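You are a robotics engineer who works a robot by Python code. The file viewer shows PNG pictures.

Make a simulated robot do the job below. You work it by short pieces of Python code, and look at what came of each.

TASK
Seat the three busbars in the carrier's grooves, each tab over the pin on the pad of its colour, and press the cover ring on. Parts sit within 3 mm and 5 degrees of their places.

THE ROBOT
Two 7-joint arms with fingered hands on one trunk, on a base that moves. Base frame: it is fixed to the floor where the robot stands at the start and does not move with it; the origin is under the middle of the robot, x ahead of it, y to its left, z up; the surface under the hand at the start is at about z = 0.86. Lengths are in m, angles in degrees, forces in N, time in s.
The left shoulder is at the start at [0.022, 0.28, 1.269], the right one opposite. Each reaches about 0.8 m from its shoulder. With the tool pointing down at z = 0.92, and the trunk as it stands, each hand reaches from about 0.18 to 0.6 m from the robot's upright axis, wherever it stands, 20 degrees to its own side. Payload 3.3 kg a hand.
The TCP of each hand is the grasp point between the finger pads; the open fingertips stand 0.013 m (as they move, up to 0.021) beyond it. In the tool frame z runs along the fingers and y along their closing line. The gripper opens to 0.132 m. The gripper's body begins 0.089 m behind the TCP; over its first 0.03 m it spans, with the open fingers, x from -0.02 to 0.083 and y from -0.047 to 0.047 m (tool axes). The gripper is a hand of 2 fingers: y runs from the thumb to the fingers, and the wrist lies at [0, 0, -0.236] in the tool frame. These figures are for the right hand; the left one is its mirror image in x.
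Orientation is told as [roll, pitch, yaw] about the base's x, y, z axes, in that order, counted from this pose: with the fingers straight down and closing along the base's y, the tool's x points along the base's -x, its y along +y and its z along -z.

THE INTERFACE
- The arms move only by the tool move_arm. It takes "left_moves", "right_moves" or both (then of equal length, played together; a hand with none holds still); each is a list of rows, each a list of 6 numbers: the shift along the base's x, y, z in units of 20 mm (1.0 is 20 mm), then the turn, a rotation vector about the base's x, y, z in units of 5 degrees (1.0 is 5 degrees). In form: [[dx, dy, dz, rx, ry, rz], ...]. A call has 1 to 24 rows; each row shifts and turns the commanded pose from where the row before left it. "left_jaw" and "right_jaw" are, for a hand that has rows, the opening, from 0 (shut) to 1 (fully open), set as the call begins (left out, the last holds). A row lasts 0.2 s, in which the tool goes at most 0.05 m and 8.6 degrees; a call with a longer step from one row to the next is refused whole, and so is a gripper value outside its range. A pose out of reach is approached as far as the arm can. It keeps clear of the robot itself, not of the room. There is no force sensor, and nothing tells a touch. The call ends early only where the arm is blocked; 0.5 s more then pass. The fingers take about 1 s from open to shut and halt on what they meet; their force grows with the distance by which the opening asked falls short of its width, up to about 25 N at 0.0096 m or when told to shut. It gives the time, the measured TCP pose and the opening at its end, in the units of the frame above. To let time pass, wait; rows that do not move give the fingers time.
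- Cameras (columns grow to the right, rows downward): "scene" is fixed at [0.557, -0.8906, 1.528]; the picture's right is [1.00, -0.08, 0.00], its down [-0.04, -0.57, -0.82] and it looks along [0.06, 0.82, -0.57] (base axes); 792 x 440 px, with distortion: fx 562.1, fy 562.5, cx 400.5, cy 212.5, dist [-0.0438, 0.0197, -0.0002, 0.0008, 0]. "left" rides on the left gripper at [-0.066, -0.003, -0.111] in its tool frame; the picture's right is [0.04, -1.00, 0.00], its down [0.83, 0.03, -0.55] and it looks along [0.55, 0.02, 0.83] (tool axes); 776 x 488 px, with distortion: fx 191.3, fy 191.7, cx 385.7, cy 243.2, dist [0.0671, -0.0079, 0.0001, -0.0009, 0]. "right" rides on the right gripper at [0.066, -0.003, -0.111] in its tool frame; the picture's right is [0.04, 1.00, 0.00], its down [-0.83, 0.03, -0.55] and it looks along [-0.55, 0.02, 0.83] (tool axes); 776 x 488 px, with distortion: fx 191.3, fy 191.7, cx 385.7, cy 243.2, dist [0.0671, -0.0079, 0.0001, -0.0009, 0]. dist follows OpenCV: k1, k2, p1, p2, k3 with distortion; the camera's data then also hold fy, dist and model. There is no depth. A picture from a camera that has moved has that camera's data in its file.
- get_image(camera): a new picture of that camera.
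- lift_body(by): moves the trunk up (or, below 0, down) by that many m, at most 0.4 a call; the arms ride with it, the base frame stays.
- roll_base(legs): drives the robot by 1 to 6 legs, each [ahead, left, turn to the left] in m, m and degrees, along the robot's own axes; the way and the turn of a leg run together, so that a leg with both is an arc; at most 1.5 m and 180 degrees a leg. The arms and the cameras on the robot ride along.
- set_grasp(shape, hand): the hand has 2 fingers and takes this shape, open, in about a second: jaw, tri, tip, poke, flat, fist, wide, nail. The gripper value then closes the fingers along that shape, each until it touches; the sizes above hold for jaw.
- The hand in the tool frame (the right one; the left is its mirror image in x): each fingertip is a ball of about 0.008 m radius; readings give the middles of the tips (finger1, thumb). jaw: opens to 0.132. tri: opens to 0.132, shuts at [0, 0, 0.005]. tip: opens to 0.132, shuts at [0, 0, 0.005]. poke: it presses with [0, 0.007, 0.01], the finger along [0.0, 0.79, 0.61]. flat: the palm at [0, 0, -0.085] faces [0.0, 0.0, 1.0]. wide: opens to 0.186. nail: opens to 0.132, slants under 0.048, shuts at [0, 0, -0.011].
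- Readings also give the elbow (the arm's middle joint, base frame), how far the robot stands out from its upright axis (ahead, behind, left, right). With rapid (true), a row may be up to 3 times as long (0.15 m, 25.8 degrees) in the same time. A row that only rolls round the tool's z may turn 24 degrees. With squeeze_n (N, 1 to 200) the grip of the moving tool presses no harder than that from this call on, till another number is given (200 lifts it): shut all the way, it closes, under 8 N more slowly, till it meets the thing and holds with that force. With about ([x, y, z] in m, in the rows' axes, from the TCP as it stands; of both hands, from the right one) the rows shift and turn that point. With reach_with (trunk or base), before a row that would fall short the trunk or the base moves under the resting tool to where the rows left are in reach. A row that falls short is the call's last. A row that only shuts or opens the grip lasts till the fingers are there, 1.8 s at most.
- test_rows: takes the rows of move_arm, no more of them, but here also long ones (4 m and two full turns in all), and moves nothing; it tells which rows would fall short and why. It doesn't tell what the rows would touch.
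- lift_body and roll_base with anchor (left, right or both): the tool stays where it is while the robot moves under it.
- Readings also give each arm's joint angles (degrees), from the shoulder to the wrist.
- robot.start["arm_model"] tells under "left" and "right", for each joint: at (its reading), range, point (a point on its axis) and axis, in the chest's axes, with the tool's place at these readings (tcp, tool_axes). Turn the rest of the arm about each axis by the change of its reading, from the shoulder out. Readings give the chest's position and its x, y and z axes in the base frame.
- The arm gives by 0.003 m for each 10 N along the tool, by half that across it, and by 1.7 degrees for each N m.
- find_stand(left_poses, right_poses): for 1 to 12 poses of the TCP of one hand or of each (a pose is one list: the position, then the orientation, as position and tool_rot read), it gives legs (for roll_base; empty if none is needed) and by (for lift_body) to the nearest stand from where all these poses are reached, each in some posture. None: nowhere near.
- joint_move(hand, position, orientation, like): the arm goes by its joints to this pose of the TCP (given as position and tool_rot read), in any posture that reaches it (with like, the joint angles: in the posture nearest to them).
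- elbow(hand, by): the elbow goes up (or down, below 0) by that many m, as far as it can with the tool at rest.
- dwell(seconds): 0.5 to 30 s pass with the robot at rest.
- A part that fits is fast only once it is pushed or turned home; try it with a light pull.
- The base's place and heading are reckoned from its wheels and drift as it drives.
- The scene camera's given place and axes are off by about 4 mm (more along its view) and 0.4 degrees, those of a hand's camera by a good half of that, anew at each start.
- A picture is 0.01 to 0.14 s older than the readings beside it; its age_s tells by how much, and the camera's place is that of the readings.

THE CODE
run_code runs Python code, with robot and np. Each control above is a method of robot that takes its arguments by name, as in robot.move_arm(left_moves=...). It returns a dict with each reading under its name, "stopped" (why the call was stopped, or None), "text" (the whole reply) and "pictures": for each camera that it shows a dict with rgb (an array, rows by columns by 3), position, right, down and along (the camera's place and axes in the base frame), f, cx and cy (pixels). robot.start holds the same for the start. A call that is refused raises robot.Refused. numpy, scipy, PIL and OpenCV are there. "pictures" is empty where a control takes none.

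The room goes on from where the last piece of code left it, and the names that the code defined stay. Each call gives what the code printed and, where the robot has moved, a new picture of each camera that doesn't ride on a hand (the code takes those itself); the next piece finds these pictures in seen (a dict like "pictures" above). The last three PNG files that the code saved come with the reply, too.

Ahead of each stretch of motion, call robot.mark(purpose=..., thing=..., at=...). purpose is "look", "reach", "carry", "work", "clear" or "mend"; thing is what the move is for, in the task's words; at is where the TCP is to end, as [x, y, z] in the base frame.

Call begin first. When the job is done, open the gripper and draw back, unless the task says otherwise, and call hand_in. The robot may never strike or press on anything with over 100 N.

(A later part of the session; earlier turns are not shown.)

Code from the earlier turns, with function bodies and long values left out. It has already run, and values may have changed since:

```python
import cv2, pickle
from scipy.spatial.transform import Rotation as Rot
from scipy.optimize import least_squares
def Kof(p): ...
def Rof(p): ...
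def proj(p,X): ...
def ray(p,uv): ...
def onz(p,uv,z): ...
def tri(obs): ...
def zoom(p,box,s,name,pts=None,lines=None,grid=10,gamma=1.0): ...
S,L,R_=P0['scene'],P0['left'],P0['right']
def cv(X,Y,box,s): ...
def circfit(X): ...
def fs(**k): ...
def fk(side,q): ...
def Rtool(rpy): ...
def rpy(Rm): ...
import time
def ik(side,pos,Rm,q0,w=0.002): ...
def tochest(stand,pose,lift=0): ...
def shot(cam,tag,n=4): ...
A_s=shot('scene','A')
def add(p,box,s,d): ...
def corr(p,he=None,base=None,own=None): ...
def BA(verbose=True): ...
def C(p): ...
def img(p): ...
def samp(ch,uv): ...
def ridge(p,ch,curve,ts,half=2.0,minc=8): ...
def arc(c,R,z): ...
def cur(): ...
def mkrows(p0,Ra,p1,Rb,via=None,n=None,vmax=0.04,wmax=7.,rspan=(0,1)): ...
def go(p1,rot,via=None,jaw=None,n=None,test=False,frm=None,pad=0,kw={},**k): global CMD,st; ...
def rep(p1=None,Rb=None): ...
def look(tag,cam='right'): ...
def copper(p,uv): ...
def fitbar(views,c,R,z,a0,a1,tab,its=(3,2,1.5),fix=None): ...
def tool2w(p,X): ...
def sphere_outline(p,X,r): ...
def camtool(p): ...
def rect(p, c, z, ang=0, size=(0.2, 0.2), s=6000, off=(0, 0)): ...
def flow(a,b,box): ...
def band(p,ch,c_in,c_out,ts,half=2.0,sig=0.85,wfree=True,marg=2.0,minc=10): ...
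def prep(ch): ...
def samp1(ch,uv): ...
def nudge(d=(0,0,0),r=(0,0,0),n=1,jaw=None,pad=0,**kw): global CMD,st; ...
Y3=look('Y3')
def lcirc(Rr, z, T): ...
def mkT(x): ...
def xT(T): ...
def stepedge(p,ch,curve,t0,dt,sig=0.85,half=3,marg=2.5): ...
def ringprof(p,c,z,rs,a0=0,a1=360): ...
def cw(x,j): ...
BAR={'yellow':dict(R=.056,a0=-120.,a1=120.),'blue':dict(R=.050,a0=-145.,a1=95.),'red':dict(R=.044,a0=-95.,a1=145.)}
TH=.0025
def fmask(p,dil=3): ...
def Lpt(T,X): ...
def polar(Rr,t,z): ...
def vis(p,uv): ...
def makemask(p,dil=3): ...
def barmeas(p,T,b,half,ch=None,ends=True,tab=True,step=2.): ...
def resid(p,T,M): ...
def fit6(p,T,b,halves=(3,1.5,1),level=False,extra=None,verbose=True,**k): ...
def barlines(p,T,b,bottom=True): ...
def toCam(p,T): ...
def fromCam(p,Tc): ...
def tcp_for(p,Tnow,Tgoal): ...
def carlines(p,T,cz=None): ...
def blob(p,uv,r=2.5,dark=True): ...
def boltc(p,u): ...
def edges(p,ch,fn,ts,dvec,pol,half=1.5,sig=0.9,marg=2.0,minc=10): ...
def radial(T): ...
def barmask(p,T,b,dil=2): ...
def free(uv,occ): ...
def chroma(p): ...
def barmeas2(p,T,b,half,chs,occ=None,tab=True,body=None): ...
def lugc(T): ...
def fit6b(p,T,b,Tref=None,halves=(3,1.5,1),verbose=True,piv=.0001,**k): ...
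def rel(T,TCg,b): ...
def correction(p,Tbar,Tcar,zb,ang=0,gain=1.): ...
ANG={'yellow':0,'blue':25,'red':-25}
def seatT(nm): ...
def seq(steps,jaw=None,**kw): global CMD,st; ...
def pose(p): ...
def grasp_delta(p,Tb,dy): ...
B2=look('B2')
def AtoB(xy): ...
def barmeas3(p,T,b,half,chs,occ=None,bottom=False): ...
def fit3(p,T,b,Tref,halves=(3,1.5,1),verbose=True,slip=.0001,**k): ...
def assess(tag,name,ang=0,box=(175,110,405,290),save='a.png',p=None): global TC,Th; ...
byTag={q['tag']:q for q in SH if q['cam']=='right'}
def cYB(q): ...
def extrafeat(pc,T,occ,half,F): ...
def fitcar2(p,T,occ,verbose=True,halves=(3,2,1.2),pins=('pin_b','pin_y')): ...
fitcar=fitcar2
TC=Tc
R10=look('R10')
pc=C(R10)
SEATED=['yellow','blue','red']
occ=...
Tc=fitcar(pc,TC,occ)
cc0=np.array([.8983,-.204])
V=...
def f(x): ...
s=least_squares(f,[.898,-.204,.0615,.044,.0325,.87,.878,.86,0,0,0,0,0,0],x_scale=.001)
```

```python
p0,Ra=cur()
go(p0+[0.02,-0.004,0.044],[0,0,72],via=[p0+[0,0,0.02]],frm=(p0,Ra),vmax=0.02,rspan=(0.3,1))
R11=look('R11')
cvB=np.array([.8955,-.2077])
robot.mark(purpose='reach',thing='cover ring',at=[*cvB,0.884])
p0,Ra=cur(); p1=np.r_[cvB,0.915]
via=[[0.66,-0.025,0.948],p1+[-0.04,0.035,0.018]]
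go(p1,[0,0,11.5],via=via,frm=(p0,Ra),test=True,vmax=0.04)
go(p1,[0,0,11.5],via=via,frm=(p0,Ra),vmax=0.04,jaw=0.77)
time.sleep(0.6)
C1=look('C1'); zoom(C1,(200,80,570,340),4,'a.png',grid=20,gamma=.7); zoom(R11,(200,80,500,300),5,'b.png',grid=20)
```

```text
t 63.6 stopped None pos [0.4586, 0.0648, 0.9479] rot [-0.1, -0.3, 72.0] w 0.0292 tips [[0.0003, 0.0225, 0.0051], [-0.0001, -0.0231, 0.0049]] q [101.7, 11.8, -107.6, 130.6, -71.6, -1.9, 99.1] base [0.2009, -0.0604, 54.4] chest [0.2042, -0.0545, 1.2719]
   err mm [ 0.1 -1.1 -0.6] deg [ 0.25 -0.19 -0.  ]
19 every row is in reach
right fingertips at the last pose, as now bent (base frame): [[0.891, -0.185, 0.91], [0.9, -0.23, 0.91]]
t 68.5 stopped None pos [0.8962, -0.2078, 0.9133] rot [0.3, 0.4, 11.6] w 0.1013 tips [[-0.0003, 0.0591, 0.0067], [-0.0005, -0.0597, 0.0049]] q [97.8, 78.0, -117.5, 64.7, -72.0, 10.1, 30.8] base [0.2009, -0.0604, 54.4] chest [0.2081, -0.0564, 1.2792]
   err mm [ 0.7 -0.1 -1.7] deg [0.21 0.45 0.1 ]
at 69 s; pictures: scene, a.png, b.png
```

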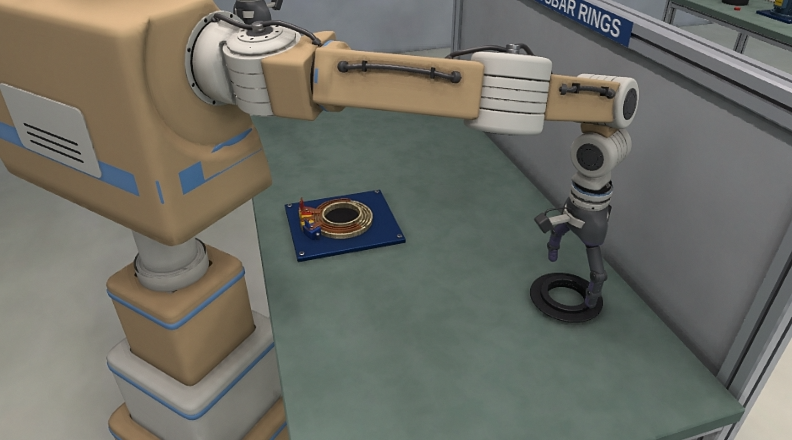

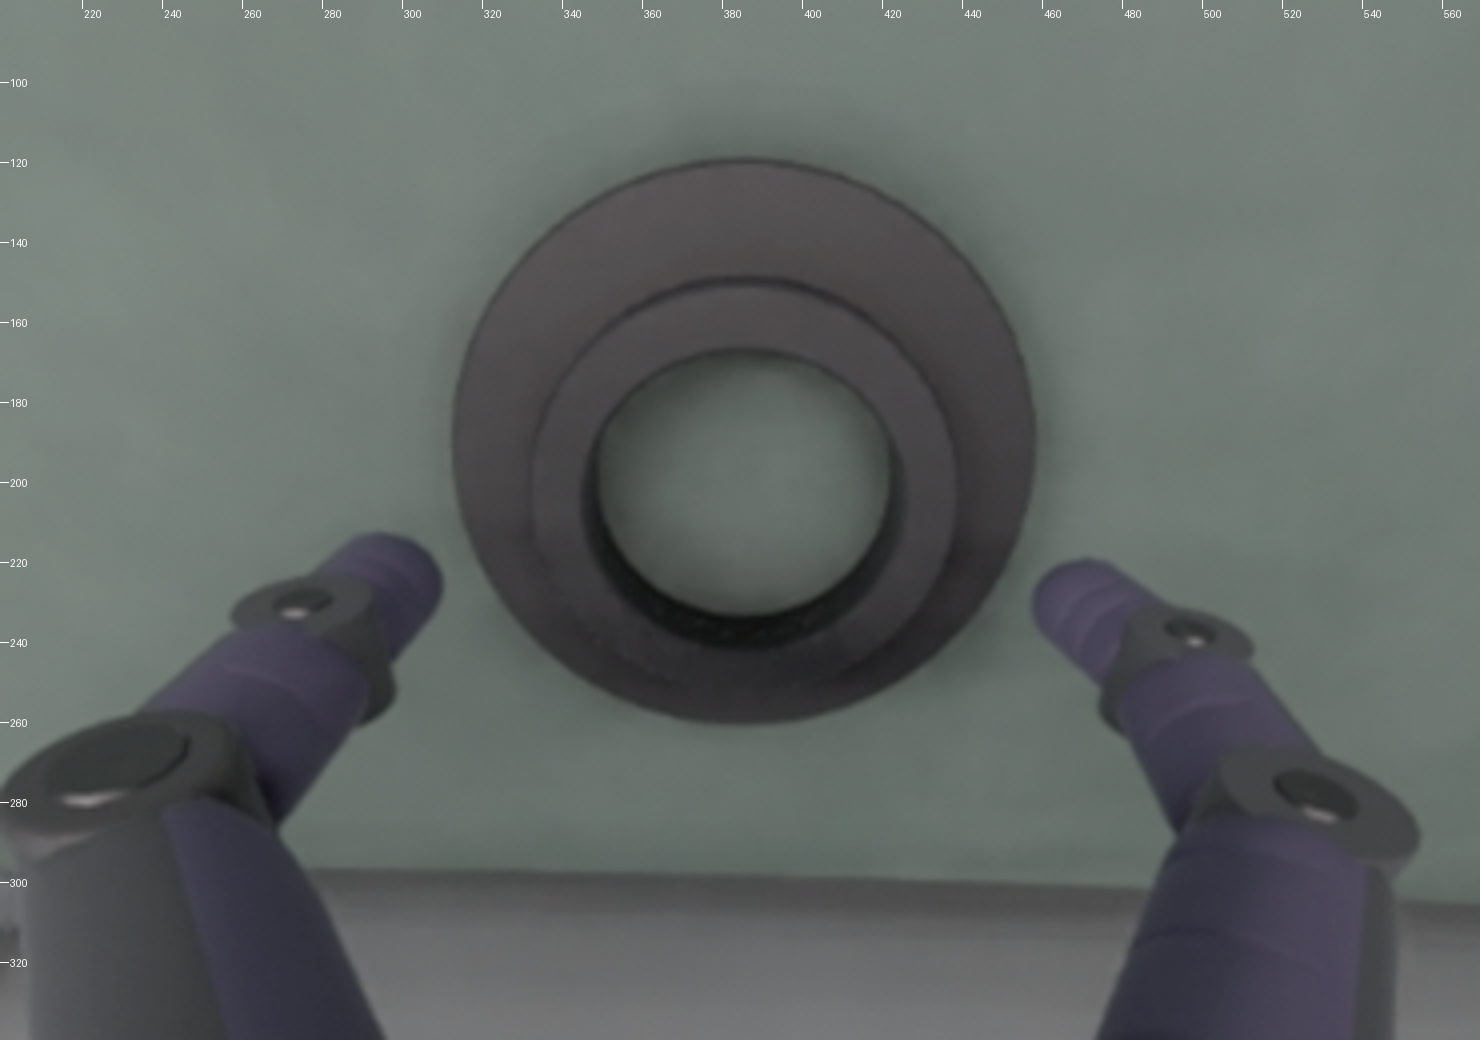

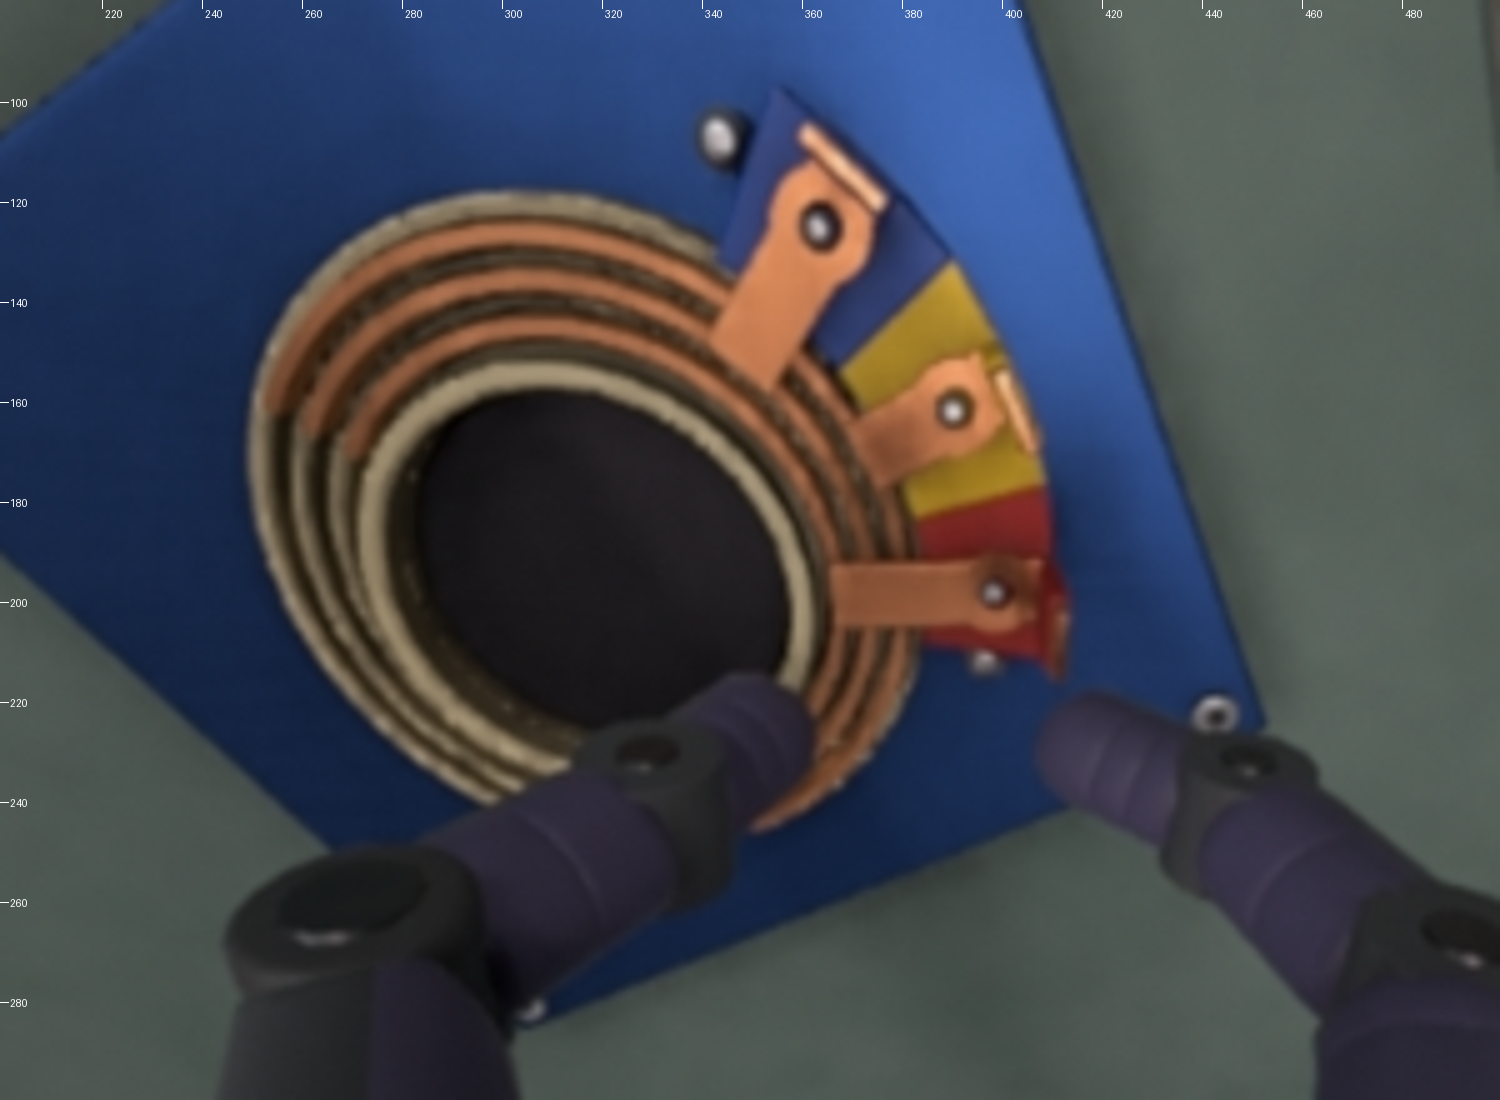

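```python
GEO=dict(Rf=.0615,tf=.002,Rc=.043,hc=.0075,Ri=.0325,hs=.009)
def covpt(kind,t,g):
    Rr,z={'fl':(g['Rf'],-.0004),'flb':(g['Rf'],-g['tf']),'it':(g['Ri'],g['hc']),'itf':(g['Ri'],g['hc']-.0003),'ib':(g['Ri'],-g['hs']),'cb':(g['Rc'],0),'ct':(g['Rc'],g['hc']-.0003)}[kind]
    return polar(Rr,t,z)
def covmeas(p,T,g,half,occ,chs=None,kinds=None):
    I=img(p); G=prep(I[...,1]); GR=prep(I[...,1]-I[...,0]); cl=(p['position']-T[0])@T[1]
    ts=np.radians(np.arange(0,360,3.)); pr=cl[0]*np.cos(ts)+cl[1]*np.sin(ts); out=[]; H=cl[2]
    spec=[('fl',pr<g['Rf']+.005,G,1,12),('it',(pr>g['Ri']+.012),G,-1,10),('ib',pr<g['Ri']-.03,G,-1,15),('itf',(pr-g['Ri'])/H<-.3,G,1,8),('cb',(pr-g['Rc'])/H>.5,G,1,5),('ct',(pr-g['Rc'])/H>.5,G,-1,5)]
    for k,sel,ch,pol,mc in spec:
        if kinds and k not in kinds: continue
        if chs and k in chs: ch,pol,mc=chs[k]
        fn=lambda t:Lpt(T,covpt(k,t,g)); t=ts[sel&free(proj(p,fn(ts)),occ)]
        if len(t):
            # keep only points not hidden by the other rim of the bore
            if k in('it','ib'):
                z2=-g['hs'] if k=='it' else g['hc']; X=covpt(k,t,g); Q=cl+(X-cl)*((z2-cl[2])/(X[:,2]-cl[2]))[:,None]; t=t[np.hypot(Q[:,0],Q[:,1])<g['Ri']-.0015]
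            if len(t):
                for q in edges(p,ch,fn,t,radial(T),pol,half,minc=mc): out.append((k,q[0],q[1:3],q[3:5]))
    return out
def covres(p,T,g,M):
    r=np.zeros(len(M)); ks=np.array([m[0] for m in M]); t=np.array([m[1] for m in M]);u=np.array([m[2] for m in M]);n=np.array([m[3] for m in M])
    for k in np.unique(ks):
        s=ks==k; r[s]=((proj(p,Lpt(T,covpt(k,t[s],g)))-u[s])*n[s]).sum(1)
    return r
def covlines(p,T,g):
    t=np.linspace(0,6.29,120); return [proj(p,Lpt(T,covpt(k,t,g))) for k in('fl','it','ib','ct')]
none=np.zeros((488,776),bool)
C1c=C(C1); VV=[C1c,C(byTag['Y2']),C(byTag['B1']),C(byTag['Y1']),C(byTag['Y5']),C(byTag['B2'])]
gk=['Rf','Rc','hc','Ri','hs']
x=np.r_[[GEO[k] for k in gk],[*cvB,.8706],np.tile([.8965,-.2005,.8706],len(VV)-1)]
for half in(4,2,1.2,1.2):
    g=dict(GEO,**dict(zip(gk,x[:5]))); MM=[covmeas(pc,(x[5+3*j:8+3*j],np.eye(3)),g,half if j==0 else min(half,2.5),none) for j,pc in enumerate(VV)]
    def f(x):
        g=dict(GEO,**dict(zip(gk,x[:5]))); r=[covres(pc,(x[5+3*j:8+3*j],np.eye(3)),g,MM[j])/.3 for j,pc in enumerate(VV)]
        Pp=x[8:].reshape(-1,3); return np.r_[np.concatenate(r),(Pp-Pp.mean(0)).ravel()/.0008,(x[7]-Pp[:,2].mean())/.0015,(x[7::3]-x[4]-.8598)/.001]
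    s=least_squares(f,x,x_scale=.001,loss='soft_l1'); x=s.x
    print(dict(zip(gk,(x[:5]*1000).round(2))),x[5:].reshape(-1,3).round(4).tolist(),s.fun.std().round(2))
GEO.update(dict(zip(gk,x[:5]))); TV=(x[5:8].copy(),np.eye(3))
for j,pc in enumerate(VV):
    r=covres(pc,(x[5+3*j:8+3*j],np.eye(3)),GEO,MM[j]); ks=np.array([m[0] for m in MM[j]]); print(pc['tag'],{str(k):(int((ks==k).sum()),float(r[ks==k].mean().round(2)),float(r[ks==k].std().round(2))) for k in np.unique(ks)})
zoom(C1,(290,110,480,270),7,'a.png',lines=covlines(C1c,TV,GEO),gamma=.7)
zoom(byTag['B1'],(40,235,220,335),8,'b.png',gamma=.55,lines=covlines(VV[2],(x[11:14],np.eye(3)),GEO))
print(pose(C1)[0],C1['tcp'])
```

```text
{'Rf': np.float64(60.94), 'Rc': np.float64(44.05), 'hc': np.float64(7.0), 'Ri': np.float64(32.54), 'hs': np.float64(9.61)} [[0.8948, -0.2067, 0.8695], [0.8968, -0.1992, 0.8704], [0.8985, -0.1996, 0.8697], [0.8991, -0.1994, 0.8694], [0.897, -0.2001, 0.8696], [0.8959, -0.2002, 0.8704]] 1.58
{'Rf': np.float64(60.77), 'Rc': np.float64(44.05), 'hc': np.float64(7.0), 'Ri': np.float64(32.52), 'hs': np.float64(9.66)} [[0.8946, -0.2067, 0.87], [0.8965, -0.1994, 0.8706], [0.899, -0.1994, 0.8694], [0.8988, -0.1995, 0.8697], [0.8968, -0.2003, 0.8699], [0.8981, -0.2, 0.8693]] 1.27
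{'Rf': np.float64(60.69), 'Rc': np.float64(44.06), 'hc': np.float64(6.99), 'Ri': np.float64(32.53), 'hs': np.float64(9.66)} [[0.8945, -0.2068, 0.8701], [0.8964, -0.1994, 0.8707], [0.899, -0.1994, 0.8694], [0.8987, -0.1996, 0.8698], [0.8967, -0.2004, 0.87], [0.8989, -0.2, 0.869]] 0.83
{'Rf': np.float64(60.64), 'Rc': np.float64(44.08), 'hc': np.float64(7.0), 'Ri': np.float64(32.56), 'hs': np.float64(9.68)} [[0.8944, -0.2068, 0.8702], [0.8964, -0.1994, 0.8707], [0.899, -0.1994, 0.8695], [0.8987, -0.1996, 0.8698], [0.8966, -0.2004, 0.87], [0.8992, -0.2, 0.8688]] 0.81
C1 {'fl': (120, 0.03, 0.12), 'ib': (61, -0.04, 0.17), 'it': (3, 1.15, 0.09), 'itf': (52, -0.11, 0.31)}
Y2 {'cb': (42, 0.06, 0.09), 'ct': (42, -0.11, 0.35), 'fl': (70, -0.04, 0.19), 'ib': (44, -0.1, 0.07), 'it': (35, -0.01, 0.1), 'itf': (59, 0.02, 0.26)}
B1 {'cb': (45, 0.03, 0.1), 'ct': (45, -0.03, 0.35), 'fl': (68, -0.16, 0.35), 'ib': (41, 0.07, 0.16), 'it': (35, 0.12, 0.17), 'itf': (50, 0.01, 0.29)}
Y1 {'cb': (43, 0.02, 0.15), 'ct': (43, -0.07, 0.32), 'fl': (68, -0.02, 0.13), 'ib': (44, -0.16, 0.07), 'it': (37, 0.04, 0.13), 'itf': (57, 0.13, 0.19)}
Y5 {'cb': (37, 0.02, 0.09), 'ct': (37, -0.0, 0.31), 'fl': (71, 0.0, 0.1), 'ib': (49, -0.16, 0.12), 'it': (39, -0.04, 0.06), 'itf': (57, 0.04, 0.31)}
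B2 {'cb': (46, -0.01, 0.1), 'ct': (45, -0.01, 0.3), 'fl': (47, -0.08, 0.39), 'ib': (36, 0.24, 0.22), 'it': (28, 0.41, 0.14), 'itf': (59, -0.04, 0.13)}
[ 0.89476805 -0.20690133  0.91342697] [ 0.8962 -0.2078  0.9133]
at 69 s; pictures: a.png, b.png
```

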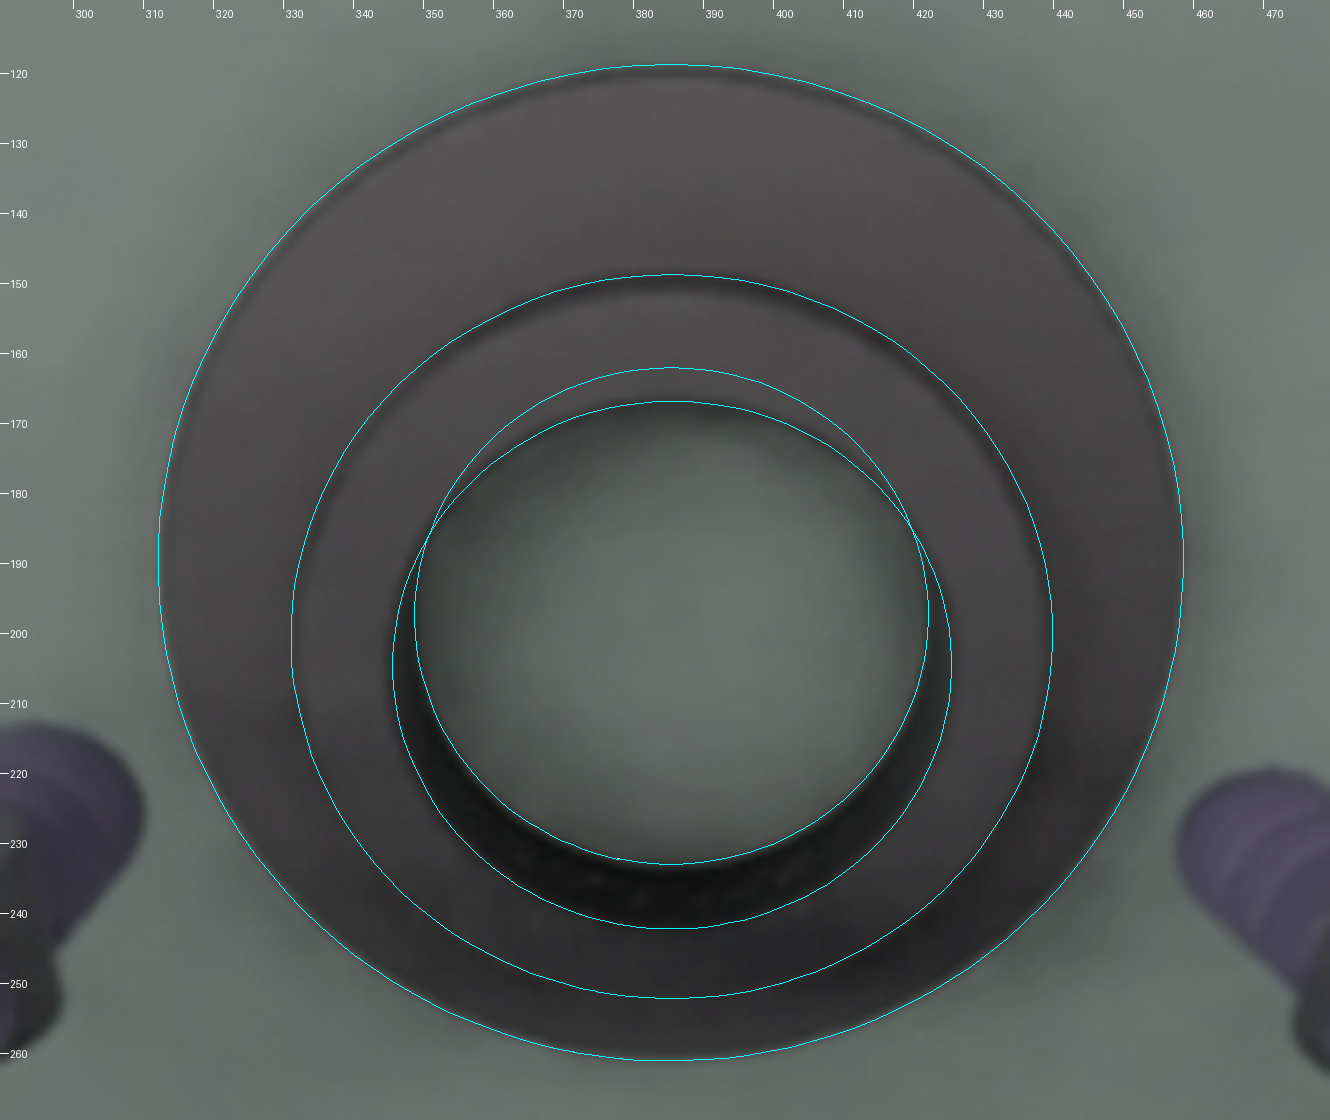

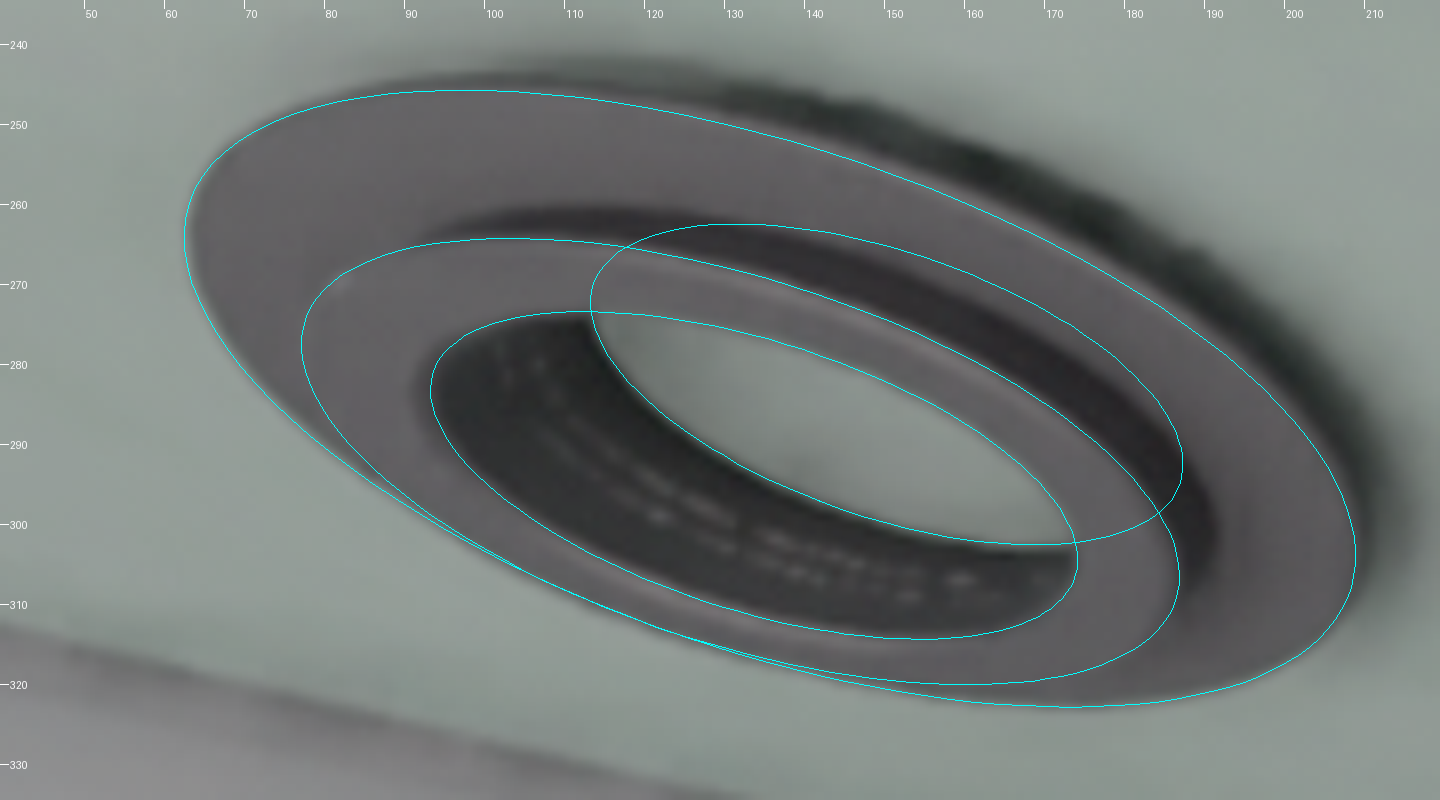

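```python
def fitcov(p,T,halves=(4,2,1.2),occ=none,level=False,verbose=True,prior=None,**k):
    x=xT(T)[:5]; yaw=xT(T)[5]; mk=lambda x: mkT(np.r_[x,yaw])
    for h in halves:
        M=covmeas(p,mk(x),GEO,h,occ,**k)
        def f(x):
            r=covres(p,mk(x),GEO,M)/.2*np.array([.5 if m[0] in('itf','it') else 1 for m in M])
            return np.r_[r,x[3:5]/(1e-4 if level else .1)]
        s=least_squares(f,x,x_scale=[.001]*3+[.01]*2,loss='soft_l1',f_scale=1.5); x=s.x
    r=covres(p,mk(x),GEO,M); ks=np.array([m[0] for m in M]); cov=np.linalg.pinv(s.jac.T@s.jac)
    if verbose: print('cover',x[:3].round(4),np.degrees(x[3:]).round(2),'sd',(np.sqrt(np.diag(cov))*np.r_[[1000]*3,[57.3]*2]).round(2),{str(k):(int((ks==k).sum()),float(r[ks==k].mean().round(2)),float(r[ks==k].std().round(2))) for k in np.unique(ks)})
    return mk(x),M
TVf,_=fitcov(C1c,TV)
t,Rt=pose(C1); d=np.r_[TV[0][:2],TV[0][2]+.0130]-t; print(d*1000)
r=np.array([-.2,-.3,0])
seq([(d[0]*a,d[1]*a,d[2]*b,*(r*a)) for a,b in zip((.5,.5,0,0,0),(.2,.3,.27,.15,.08))])
time.sleep(.3)
C2=look('C2'); C2c=C(C2); C2['mask']=makemask(C1,4)&(np.abs(np.arange(776)-386)[None]>70)
T2,M=fitcov(C2c,TV,occ=C2['mask'],level=True); T2f,_=fitcov(C2c,T2,occ=C2['mask'])
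t,Rt=pose(C2); print('TCP rel',((t-T2[0])@Rt*1000).round(2),'tips above flange',((t+C2['tips']@Rt.T-T2[0])[:,2]*1000).round(2))
zoom(C2,(250,110,520,310),5.5,'a.png',lines=covlines(C2c,T2,GEO),gamma=.7)
Sx=look('C2','scene'); zoom(Sx,(520,250,625,335),12,'b.png',gamma=.6)
```

```text
cover [ 0.8944 -0.2068  0.8702] [0.06 0.07] sd [0.02 0.04 0.06 0.1  0.1 ] {'fl': (120, 0.03, 0.11), 'ib': (61, -0.05, 0.18), 'it': (3, 1.12, 0.09), 'itf': (52, -0.11, 0.31)}
[ -0.33006863   0.10529418 -30.19529124]
t 69.8 stopped None pos [0.894, -0.2079, 0.8857] rot [0.0, 0.0, 11.5] w 0.1013 tips [[-0.0003, 0.0591, 0.0067], [-0.0005, -0.0597, 0.0049]] q [94.8, 77.6, -119.1, 65.4, -67.2, 10.8, 32.7] base [0.2009, -0.0604, 54.4] chest [0.2071, -0.0553, 1.2701]
cover [ 0.8945 -0.2079  0.8707] [0. 0.] sd [0.02 0.02 0.03 0.01 0.01] {'fl': (101, 0.02, 0.1), 'ib': (46, 0.02, 0.13), 'it': (12, 1.15, 0.05), 'itf': (53, -0.29, 0.35)}
cover [ 0.8946 -0.2079  0.8709] [-0.11  0.58] sd [0.03 0.03 0.05 0.08 0.08] {'fl': (95, -0.03, 0.19), 'ib': (46, 0.09, 0.13), 'it': (28, 0.82, 0.22), 'itf': (54, -0.13, 0.37)}
TCP rel [  1.1   -0.59 -14.52] tips above flange [7.73 9.71]
at 70 s; pictures: scene, a.png, b.png
```

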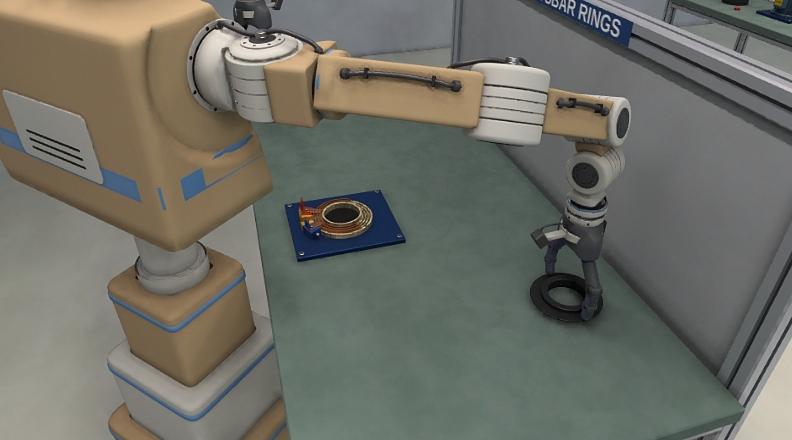

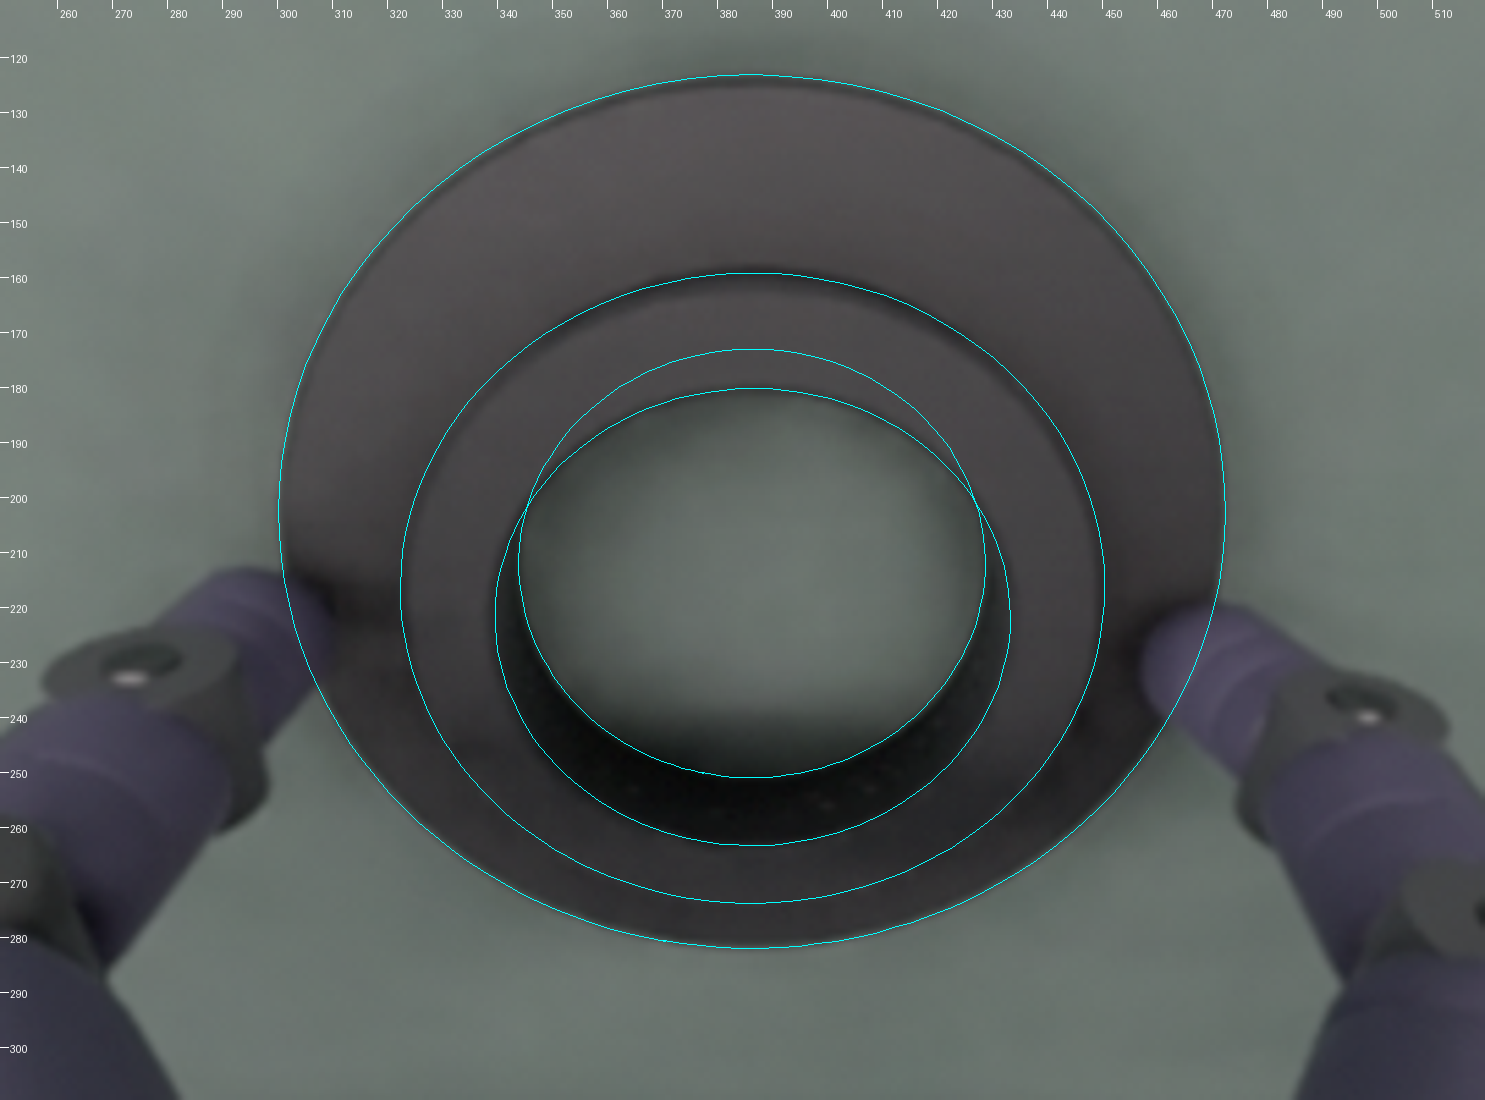

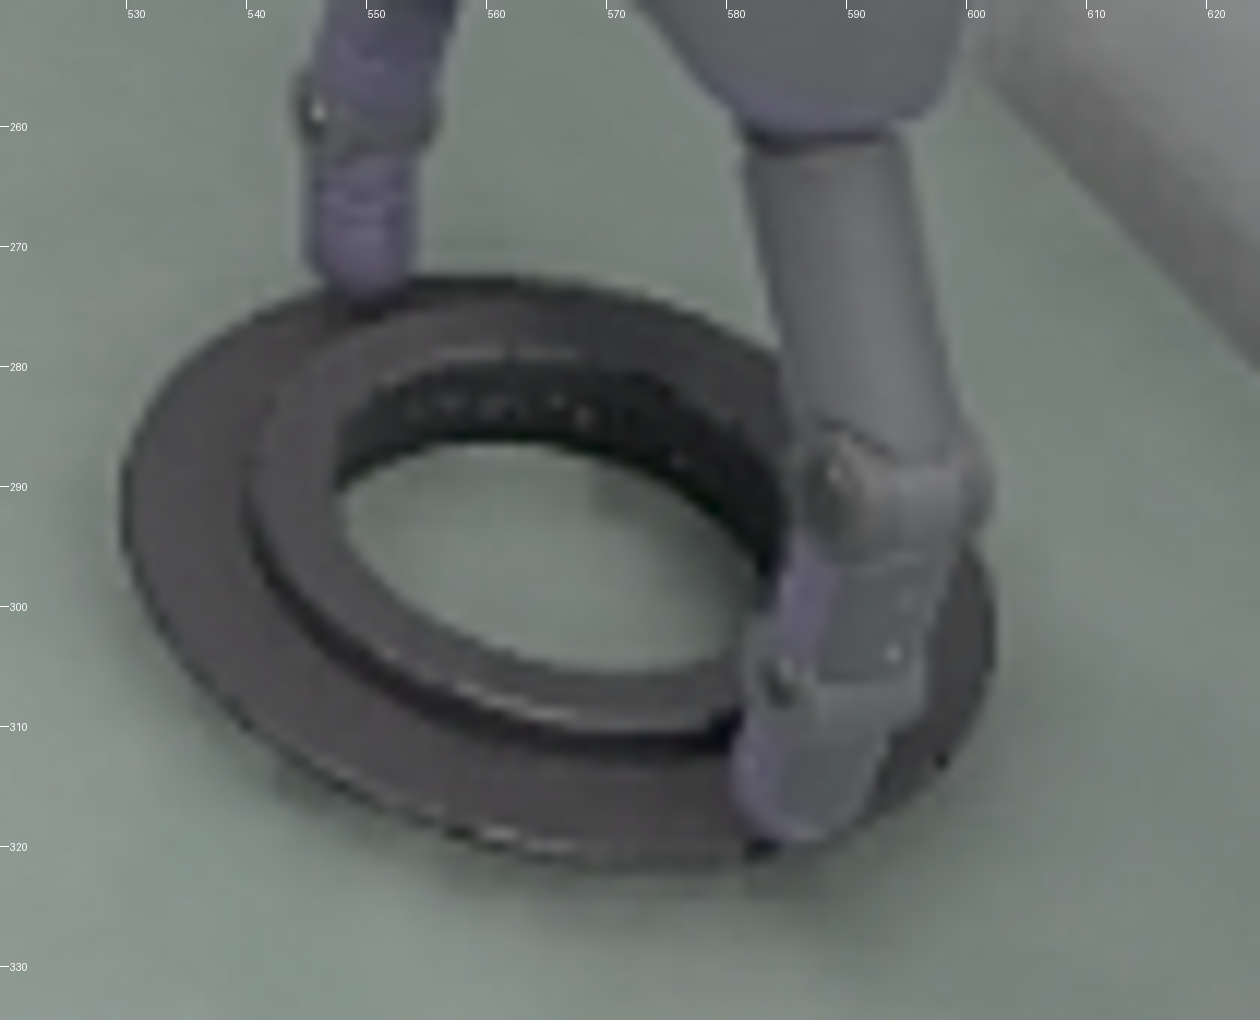

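```python
seq([(0.0007,0.0005,-0.0017)])
seq([(0,0,0)],jaw=0.0,squeeze_n=18)
C3=look('C3'); C3c=C(C3)
def fingermask(p,dil=5):
    m=np.zeros((488,776),np.uint8); u=proj(C(p),pose(p)[0]+p['tips']@pose(p)[1].T)
    for (x,y),sg in zip(u,(1,-1)):
        poly=np.array([(x-sg*14,y-8),(x-sg*4,y-15),(x+sg*20,y-10),(x+sg*60,y+5),(x+sg*110,y+60),(x+sg*110,y+160),(x+sg*15,y+160),(x+sg*22,y+55),(x+sg*2,y+30),(x-sg*14,y+8)])
        cv2.fillPoly(m,[np.round(poly).astype(np.int32)],1)
    m[380:]=1
    return cv2.dilate(m,np.ones((dil,dil),np.uint8))>0
C3['mask']=fingermask(C3)
T3,M=fitcov(C3c,T2,occ=C3['mask'],level=True); T3f,_=fitcov(C3c,T3,occ=C3['mask'],kinds=('fl','ib','itf'))
t,Rt=pose(C3); print('TCP rel',((t-T3f[0])@Rt*1000).round(2),'tips above flange',((t+C3['tips']@Rt.T-T3f[0])[:,2]*1000).round(2))
q=dict(rgb=(img(C3)*np.where(C3['mask'],.8,1)[...,None]).astype(np.uint8))
zoom(q,(220,110,560,340),4.5,'a.png',lines=covlines(C3c,T3f,GEO),gamma=.7)
Sx=look('C3','scene'); zoom(Sx,(520,250,625,335),12,'b.png',gamma=.6)
```

```text
t 70.3 stopped None pos [0.8945, -0.2077, 0.8841] rot [0.0, 0.0, 11.5] w 0.1013 tips [[-0.0003, 0.0591, 0.0067], [-0.0005, -0.0597, 0.0049]] q [94.3, 77.3, -119.2, 64.9, -66.7, 11.2, 32.6] base [0.2009, -0.0604, 54.4] chest [0.2071, -0.0552, 1.2701]
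t 71.4 stopped None pos [0.8941, -0.2078, 0.8833] rot [0.1, -0.1, 11.4] w 0.0866 tips [[0.0001, 0.049, 0.0064], [-0.0004, -0.0522, 0.0049]] q [94.4, 77.4, -119.1, 64.9, -66.8, 11.3, 32.4] base [0.2009, -0.0604, 54.4] chest [0.2066, -0.0554, 1.2702]
cover [ 0.8948 -0.2101  0.871 ] [-0.  0.] sd [0.02 0.02 0.03 0.01 0.01] {'fl': (99, 0.02, 0.11), 'ib': (48, 0.04, 0.14), 'it': (10, 1.05, 0.12), 'itf': (54, -0.35, 0.38)}
cover [ 0.8947 -0.21    0.8711] [-0.15  0.04] sd [0.02 0.03 0.05 0.08 0.08] {'fl': (99, 0.02, 0.09), 'ib': (49, 0.03, 0.15), 'itf': (54, -0.34, 0.4)}
TCP rel [  0.22   1.99 -13.55] tips above flange [7.28 8.53]
at 71 s; pictures: scene, a.png, b.png
```

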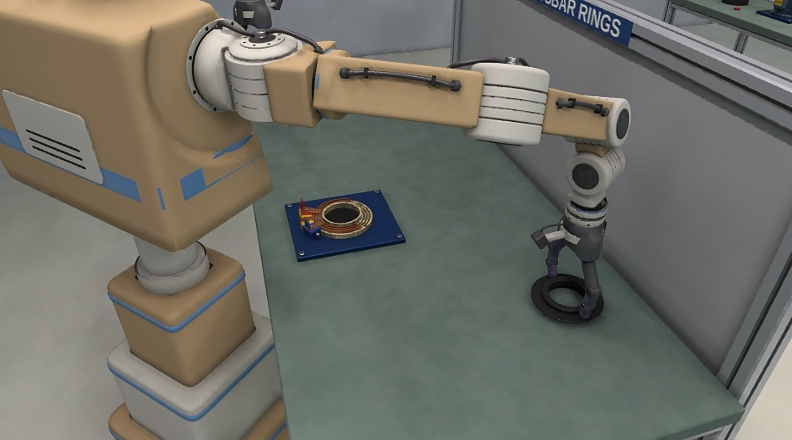

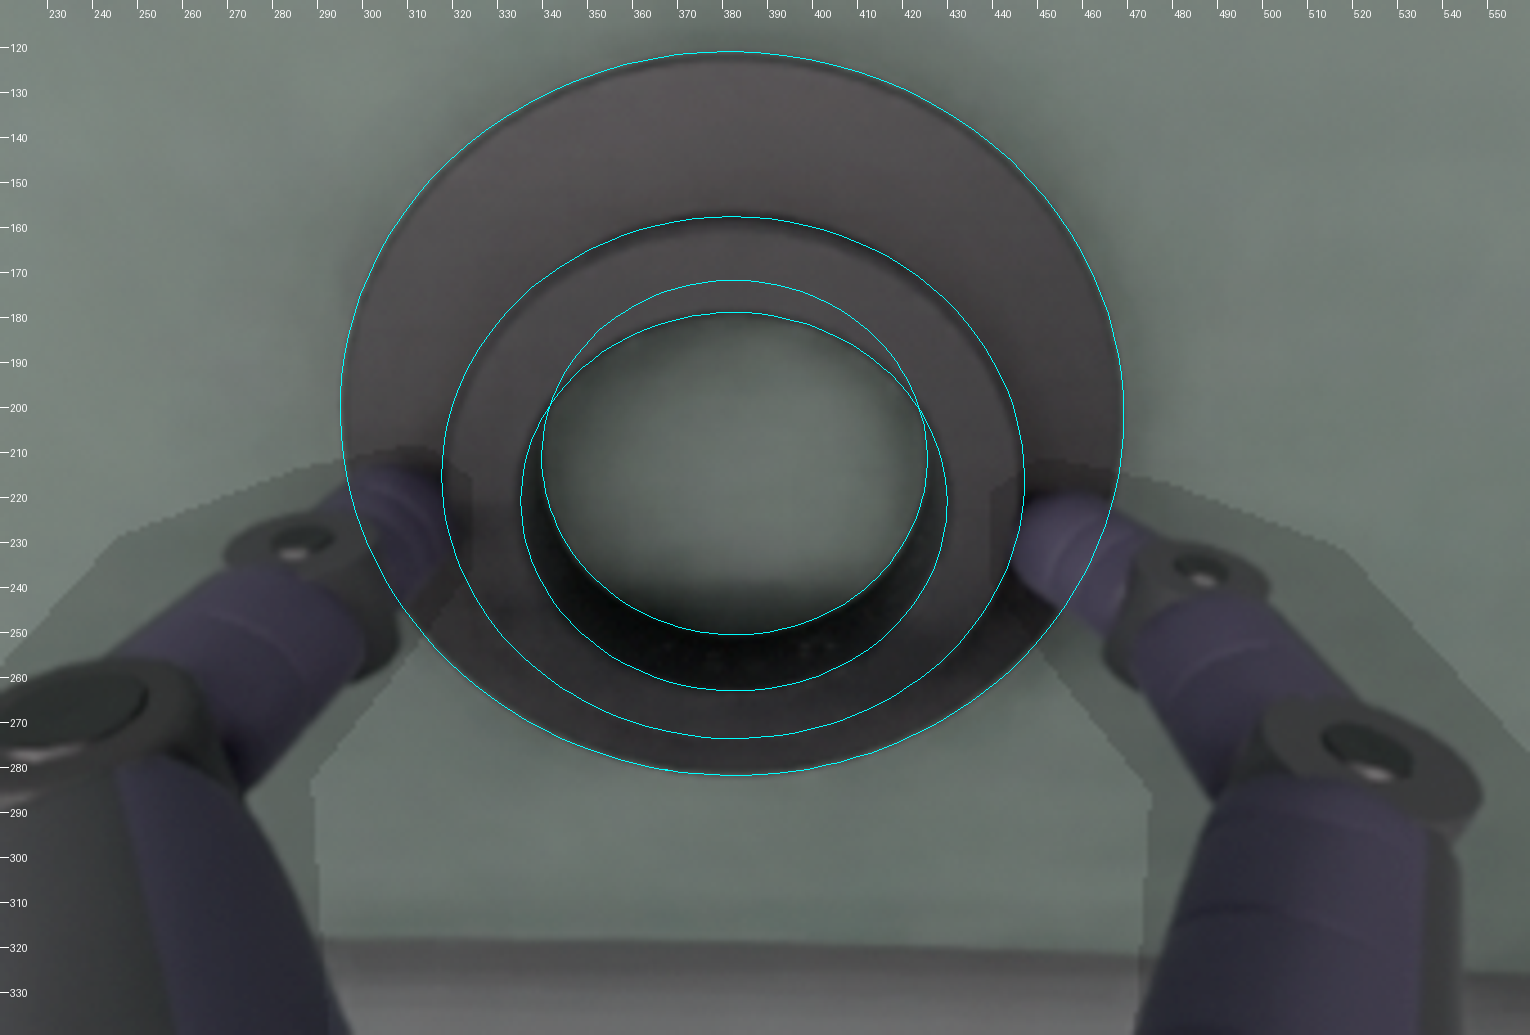

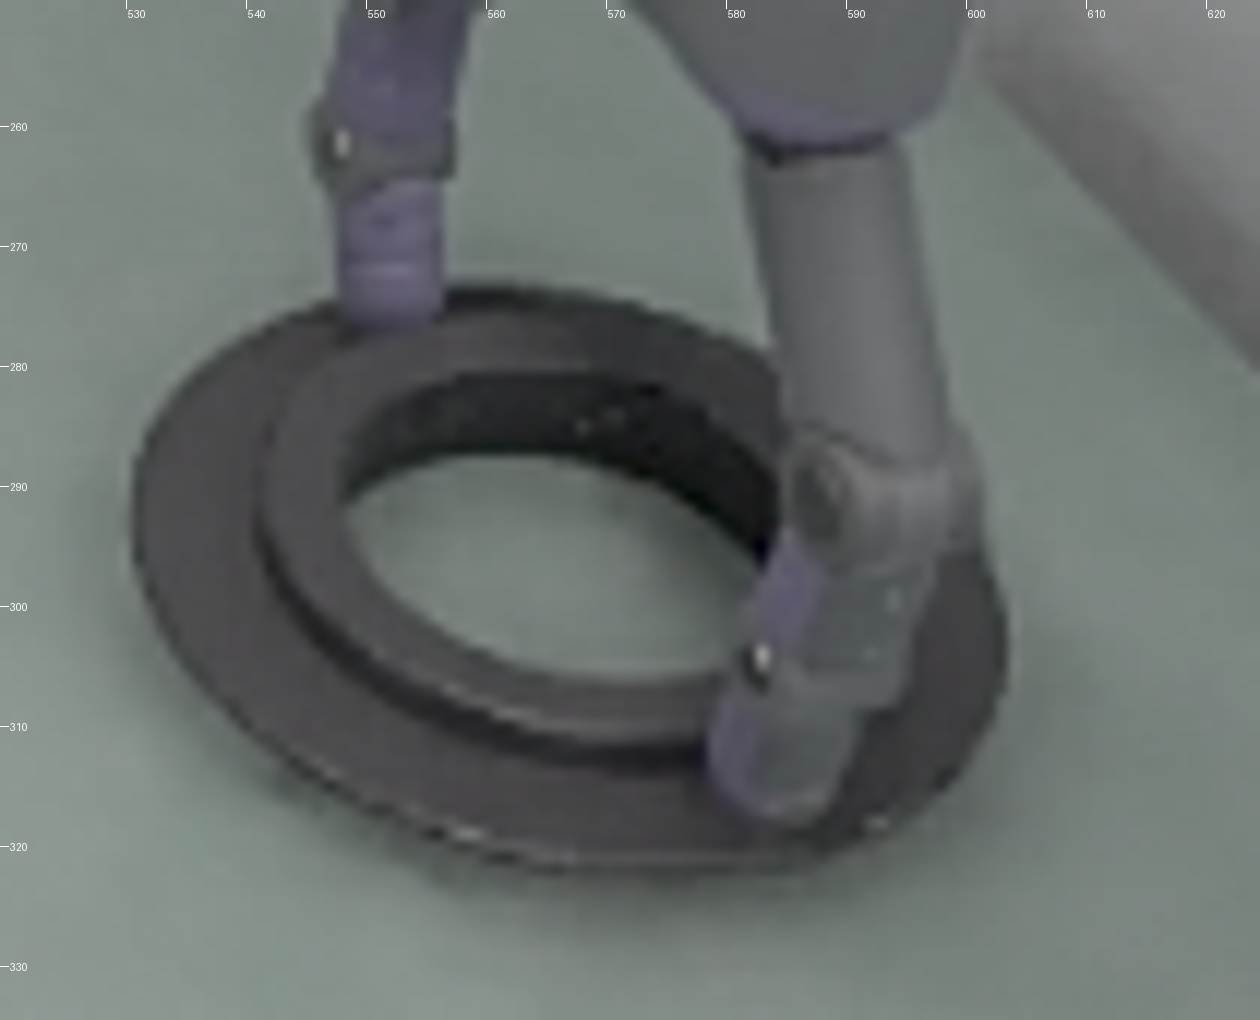

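```python
TV3=toCam(C3c,T3f)
robot.mark(purpose='carry',thing='cover ring',at=[0.517,0.051,0.906])
p0,Ra=cur(); go(p0+[-0.003,0.003,0.035],Ra,frm=(p0,Ra),vmax=0.012)
C4=look('C4'); C4c=C(C4); C4['mask']=C3['mask']
T4,M=fitcov(C4c,fromCam(C4c,TV3),occ=C4['mask'],kinds=('fl','ib','itf'))
T4a,M=fitcov(C4c,T4,occ=C4['mask'])
t,Rt=pose(C4); print('TCP rel',((t-T4[0])@Rt*1000).round(2))
zoom(C4,(250,110,520,310),5.5,'a.png',lines=covlines(C4c,T4,GEO),gamma=.7)
Sx=look('C4','scene'); zoom(Sx,(520,235,625,335),12,'b.png',gamma=.6)
```

```text
t 72.9 stopped None pos [0.892, -0.2036, 0.9191] rot [0.1, -0.2, 11.5] w 0.0356 tips [[-0.0005, 0.0249, 0.0051], [0.0003, -0.0281, 0.0043]] q [101.0, 79.3, -116.1, 67.9, -75.6, 7.6, 31.9] base [0.2009, -0.0604, 54.4] chest [0.207, -0.0553, 1.2701]
   err mm [0.9 1.2 0.8] deg [ 0.02 -0.1   0.1 ]
cover [ 0.8903 -0.198   0.9044] [-16.51   0.34] sd [0.04 0.23 0.31 0.27 0.34] {'fl': (28, 0.02, 0.17), 'ib': (4, -0.24, 0.68), 'itf': (9, -0.02, 0.58)}
cover [ 0.8903 -0.1967  0.8994] [-14.79  -0.63] sd [0.04 0.16 0.14 0.2  0.31] {'fl': (30, 0.01, 0.16), 'ib': (4, -0.11, 0.49), 'it': (2, -0.46, 0.54), 'itf': (21, -0.1, 0.53)}
TCP rel [ -0.77  -3.28 -14.09]
at 74 s; pictures: scene, a.png, b.png
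```

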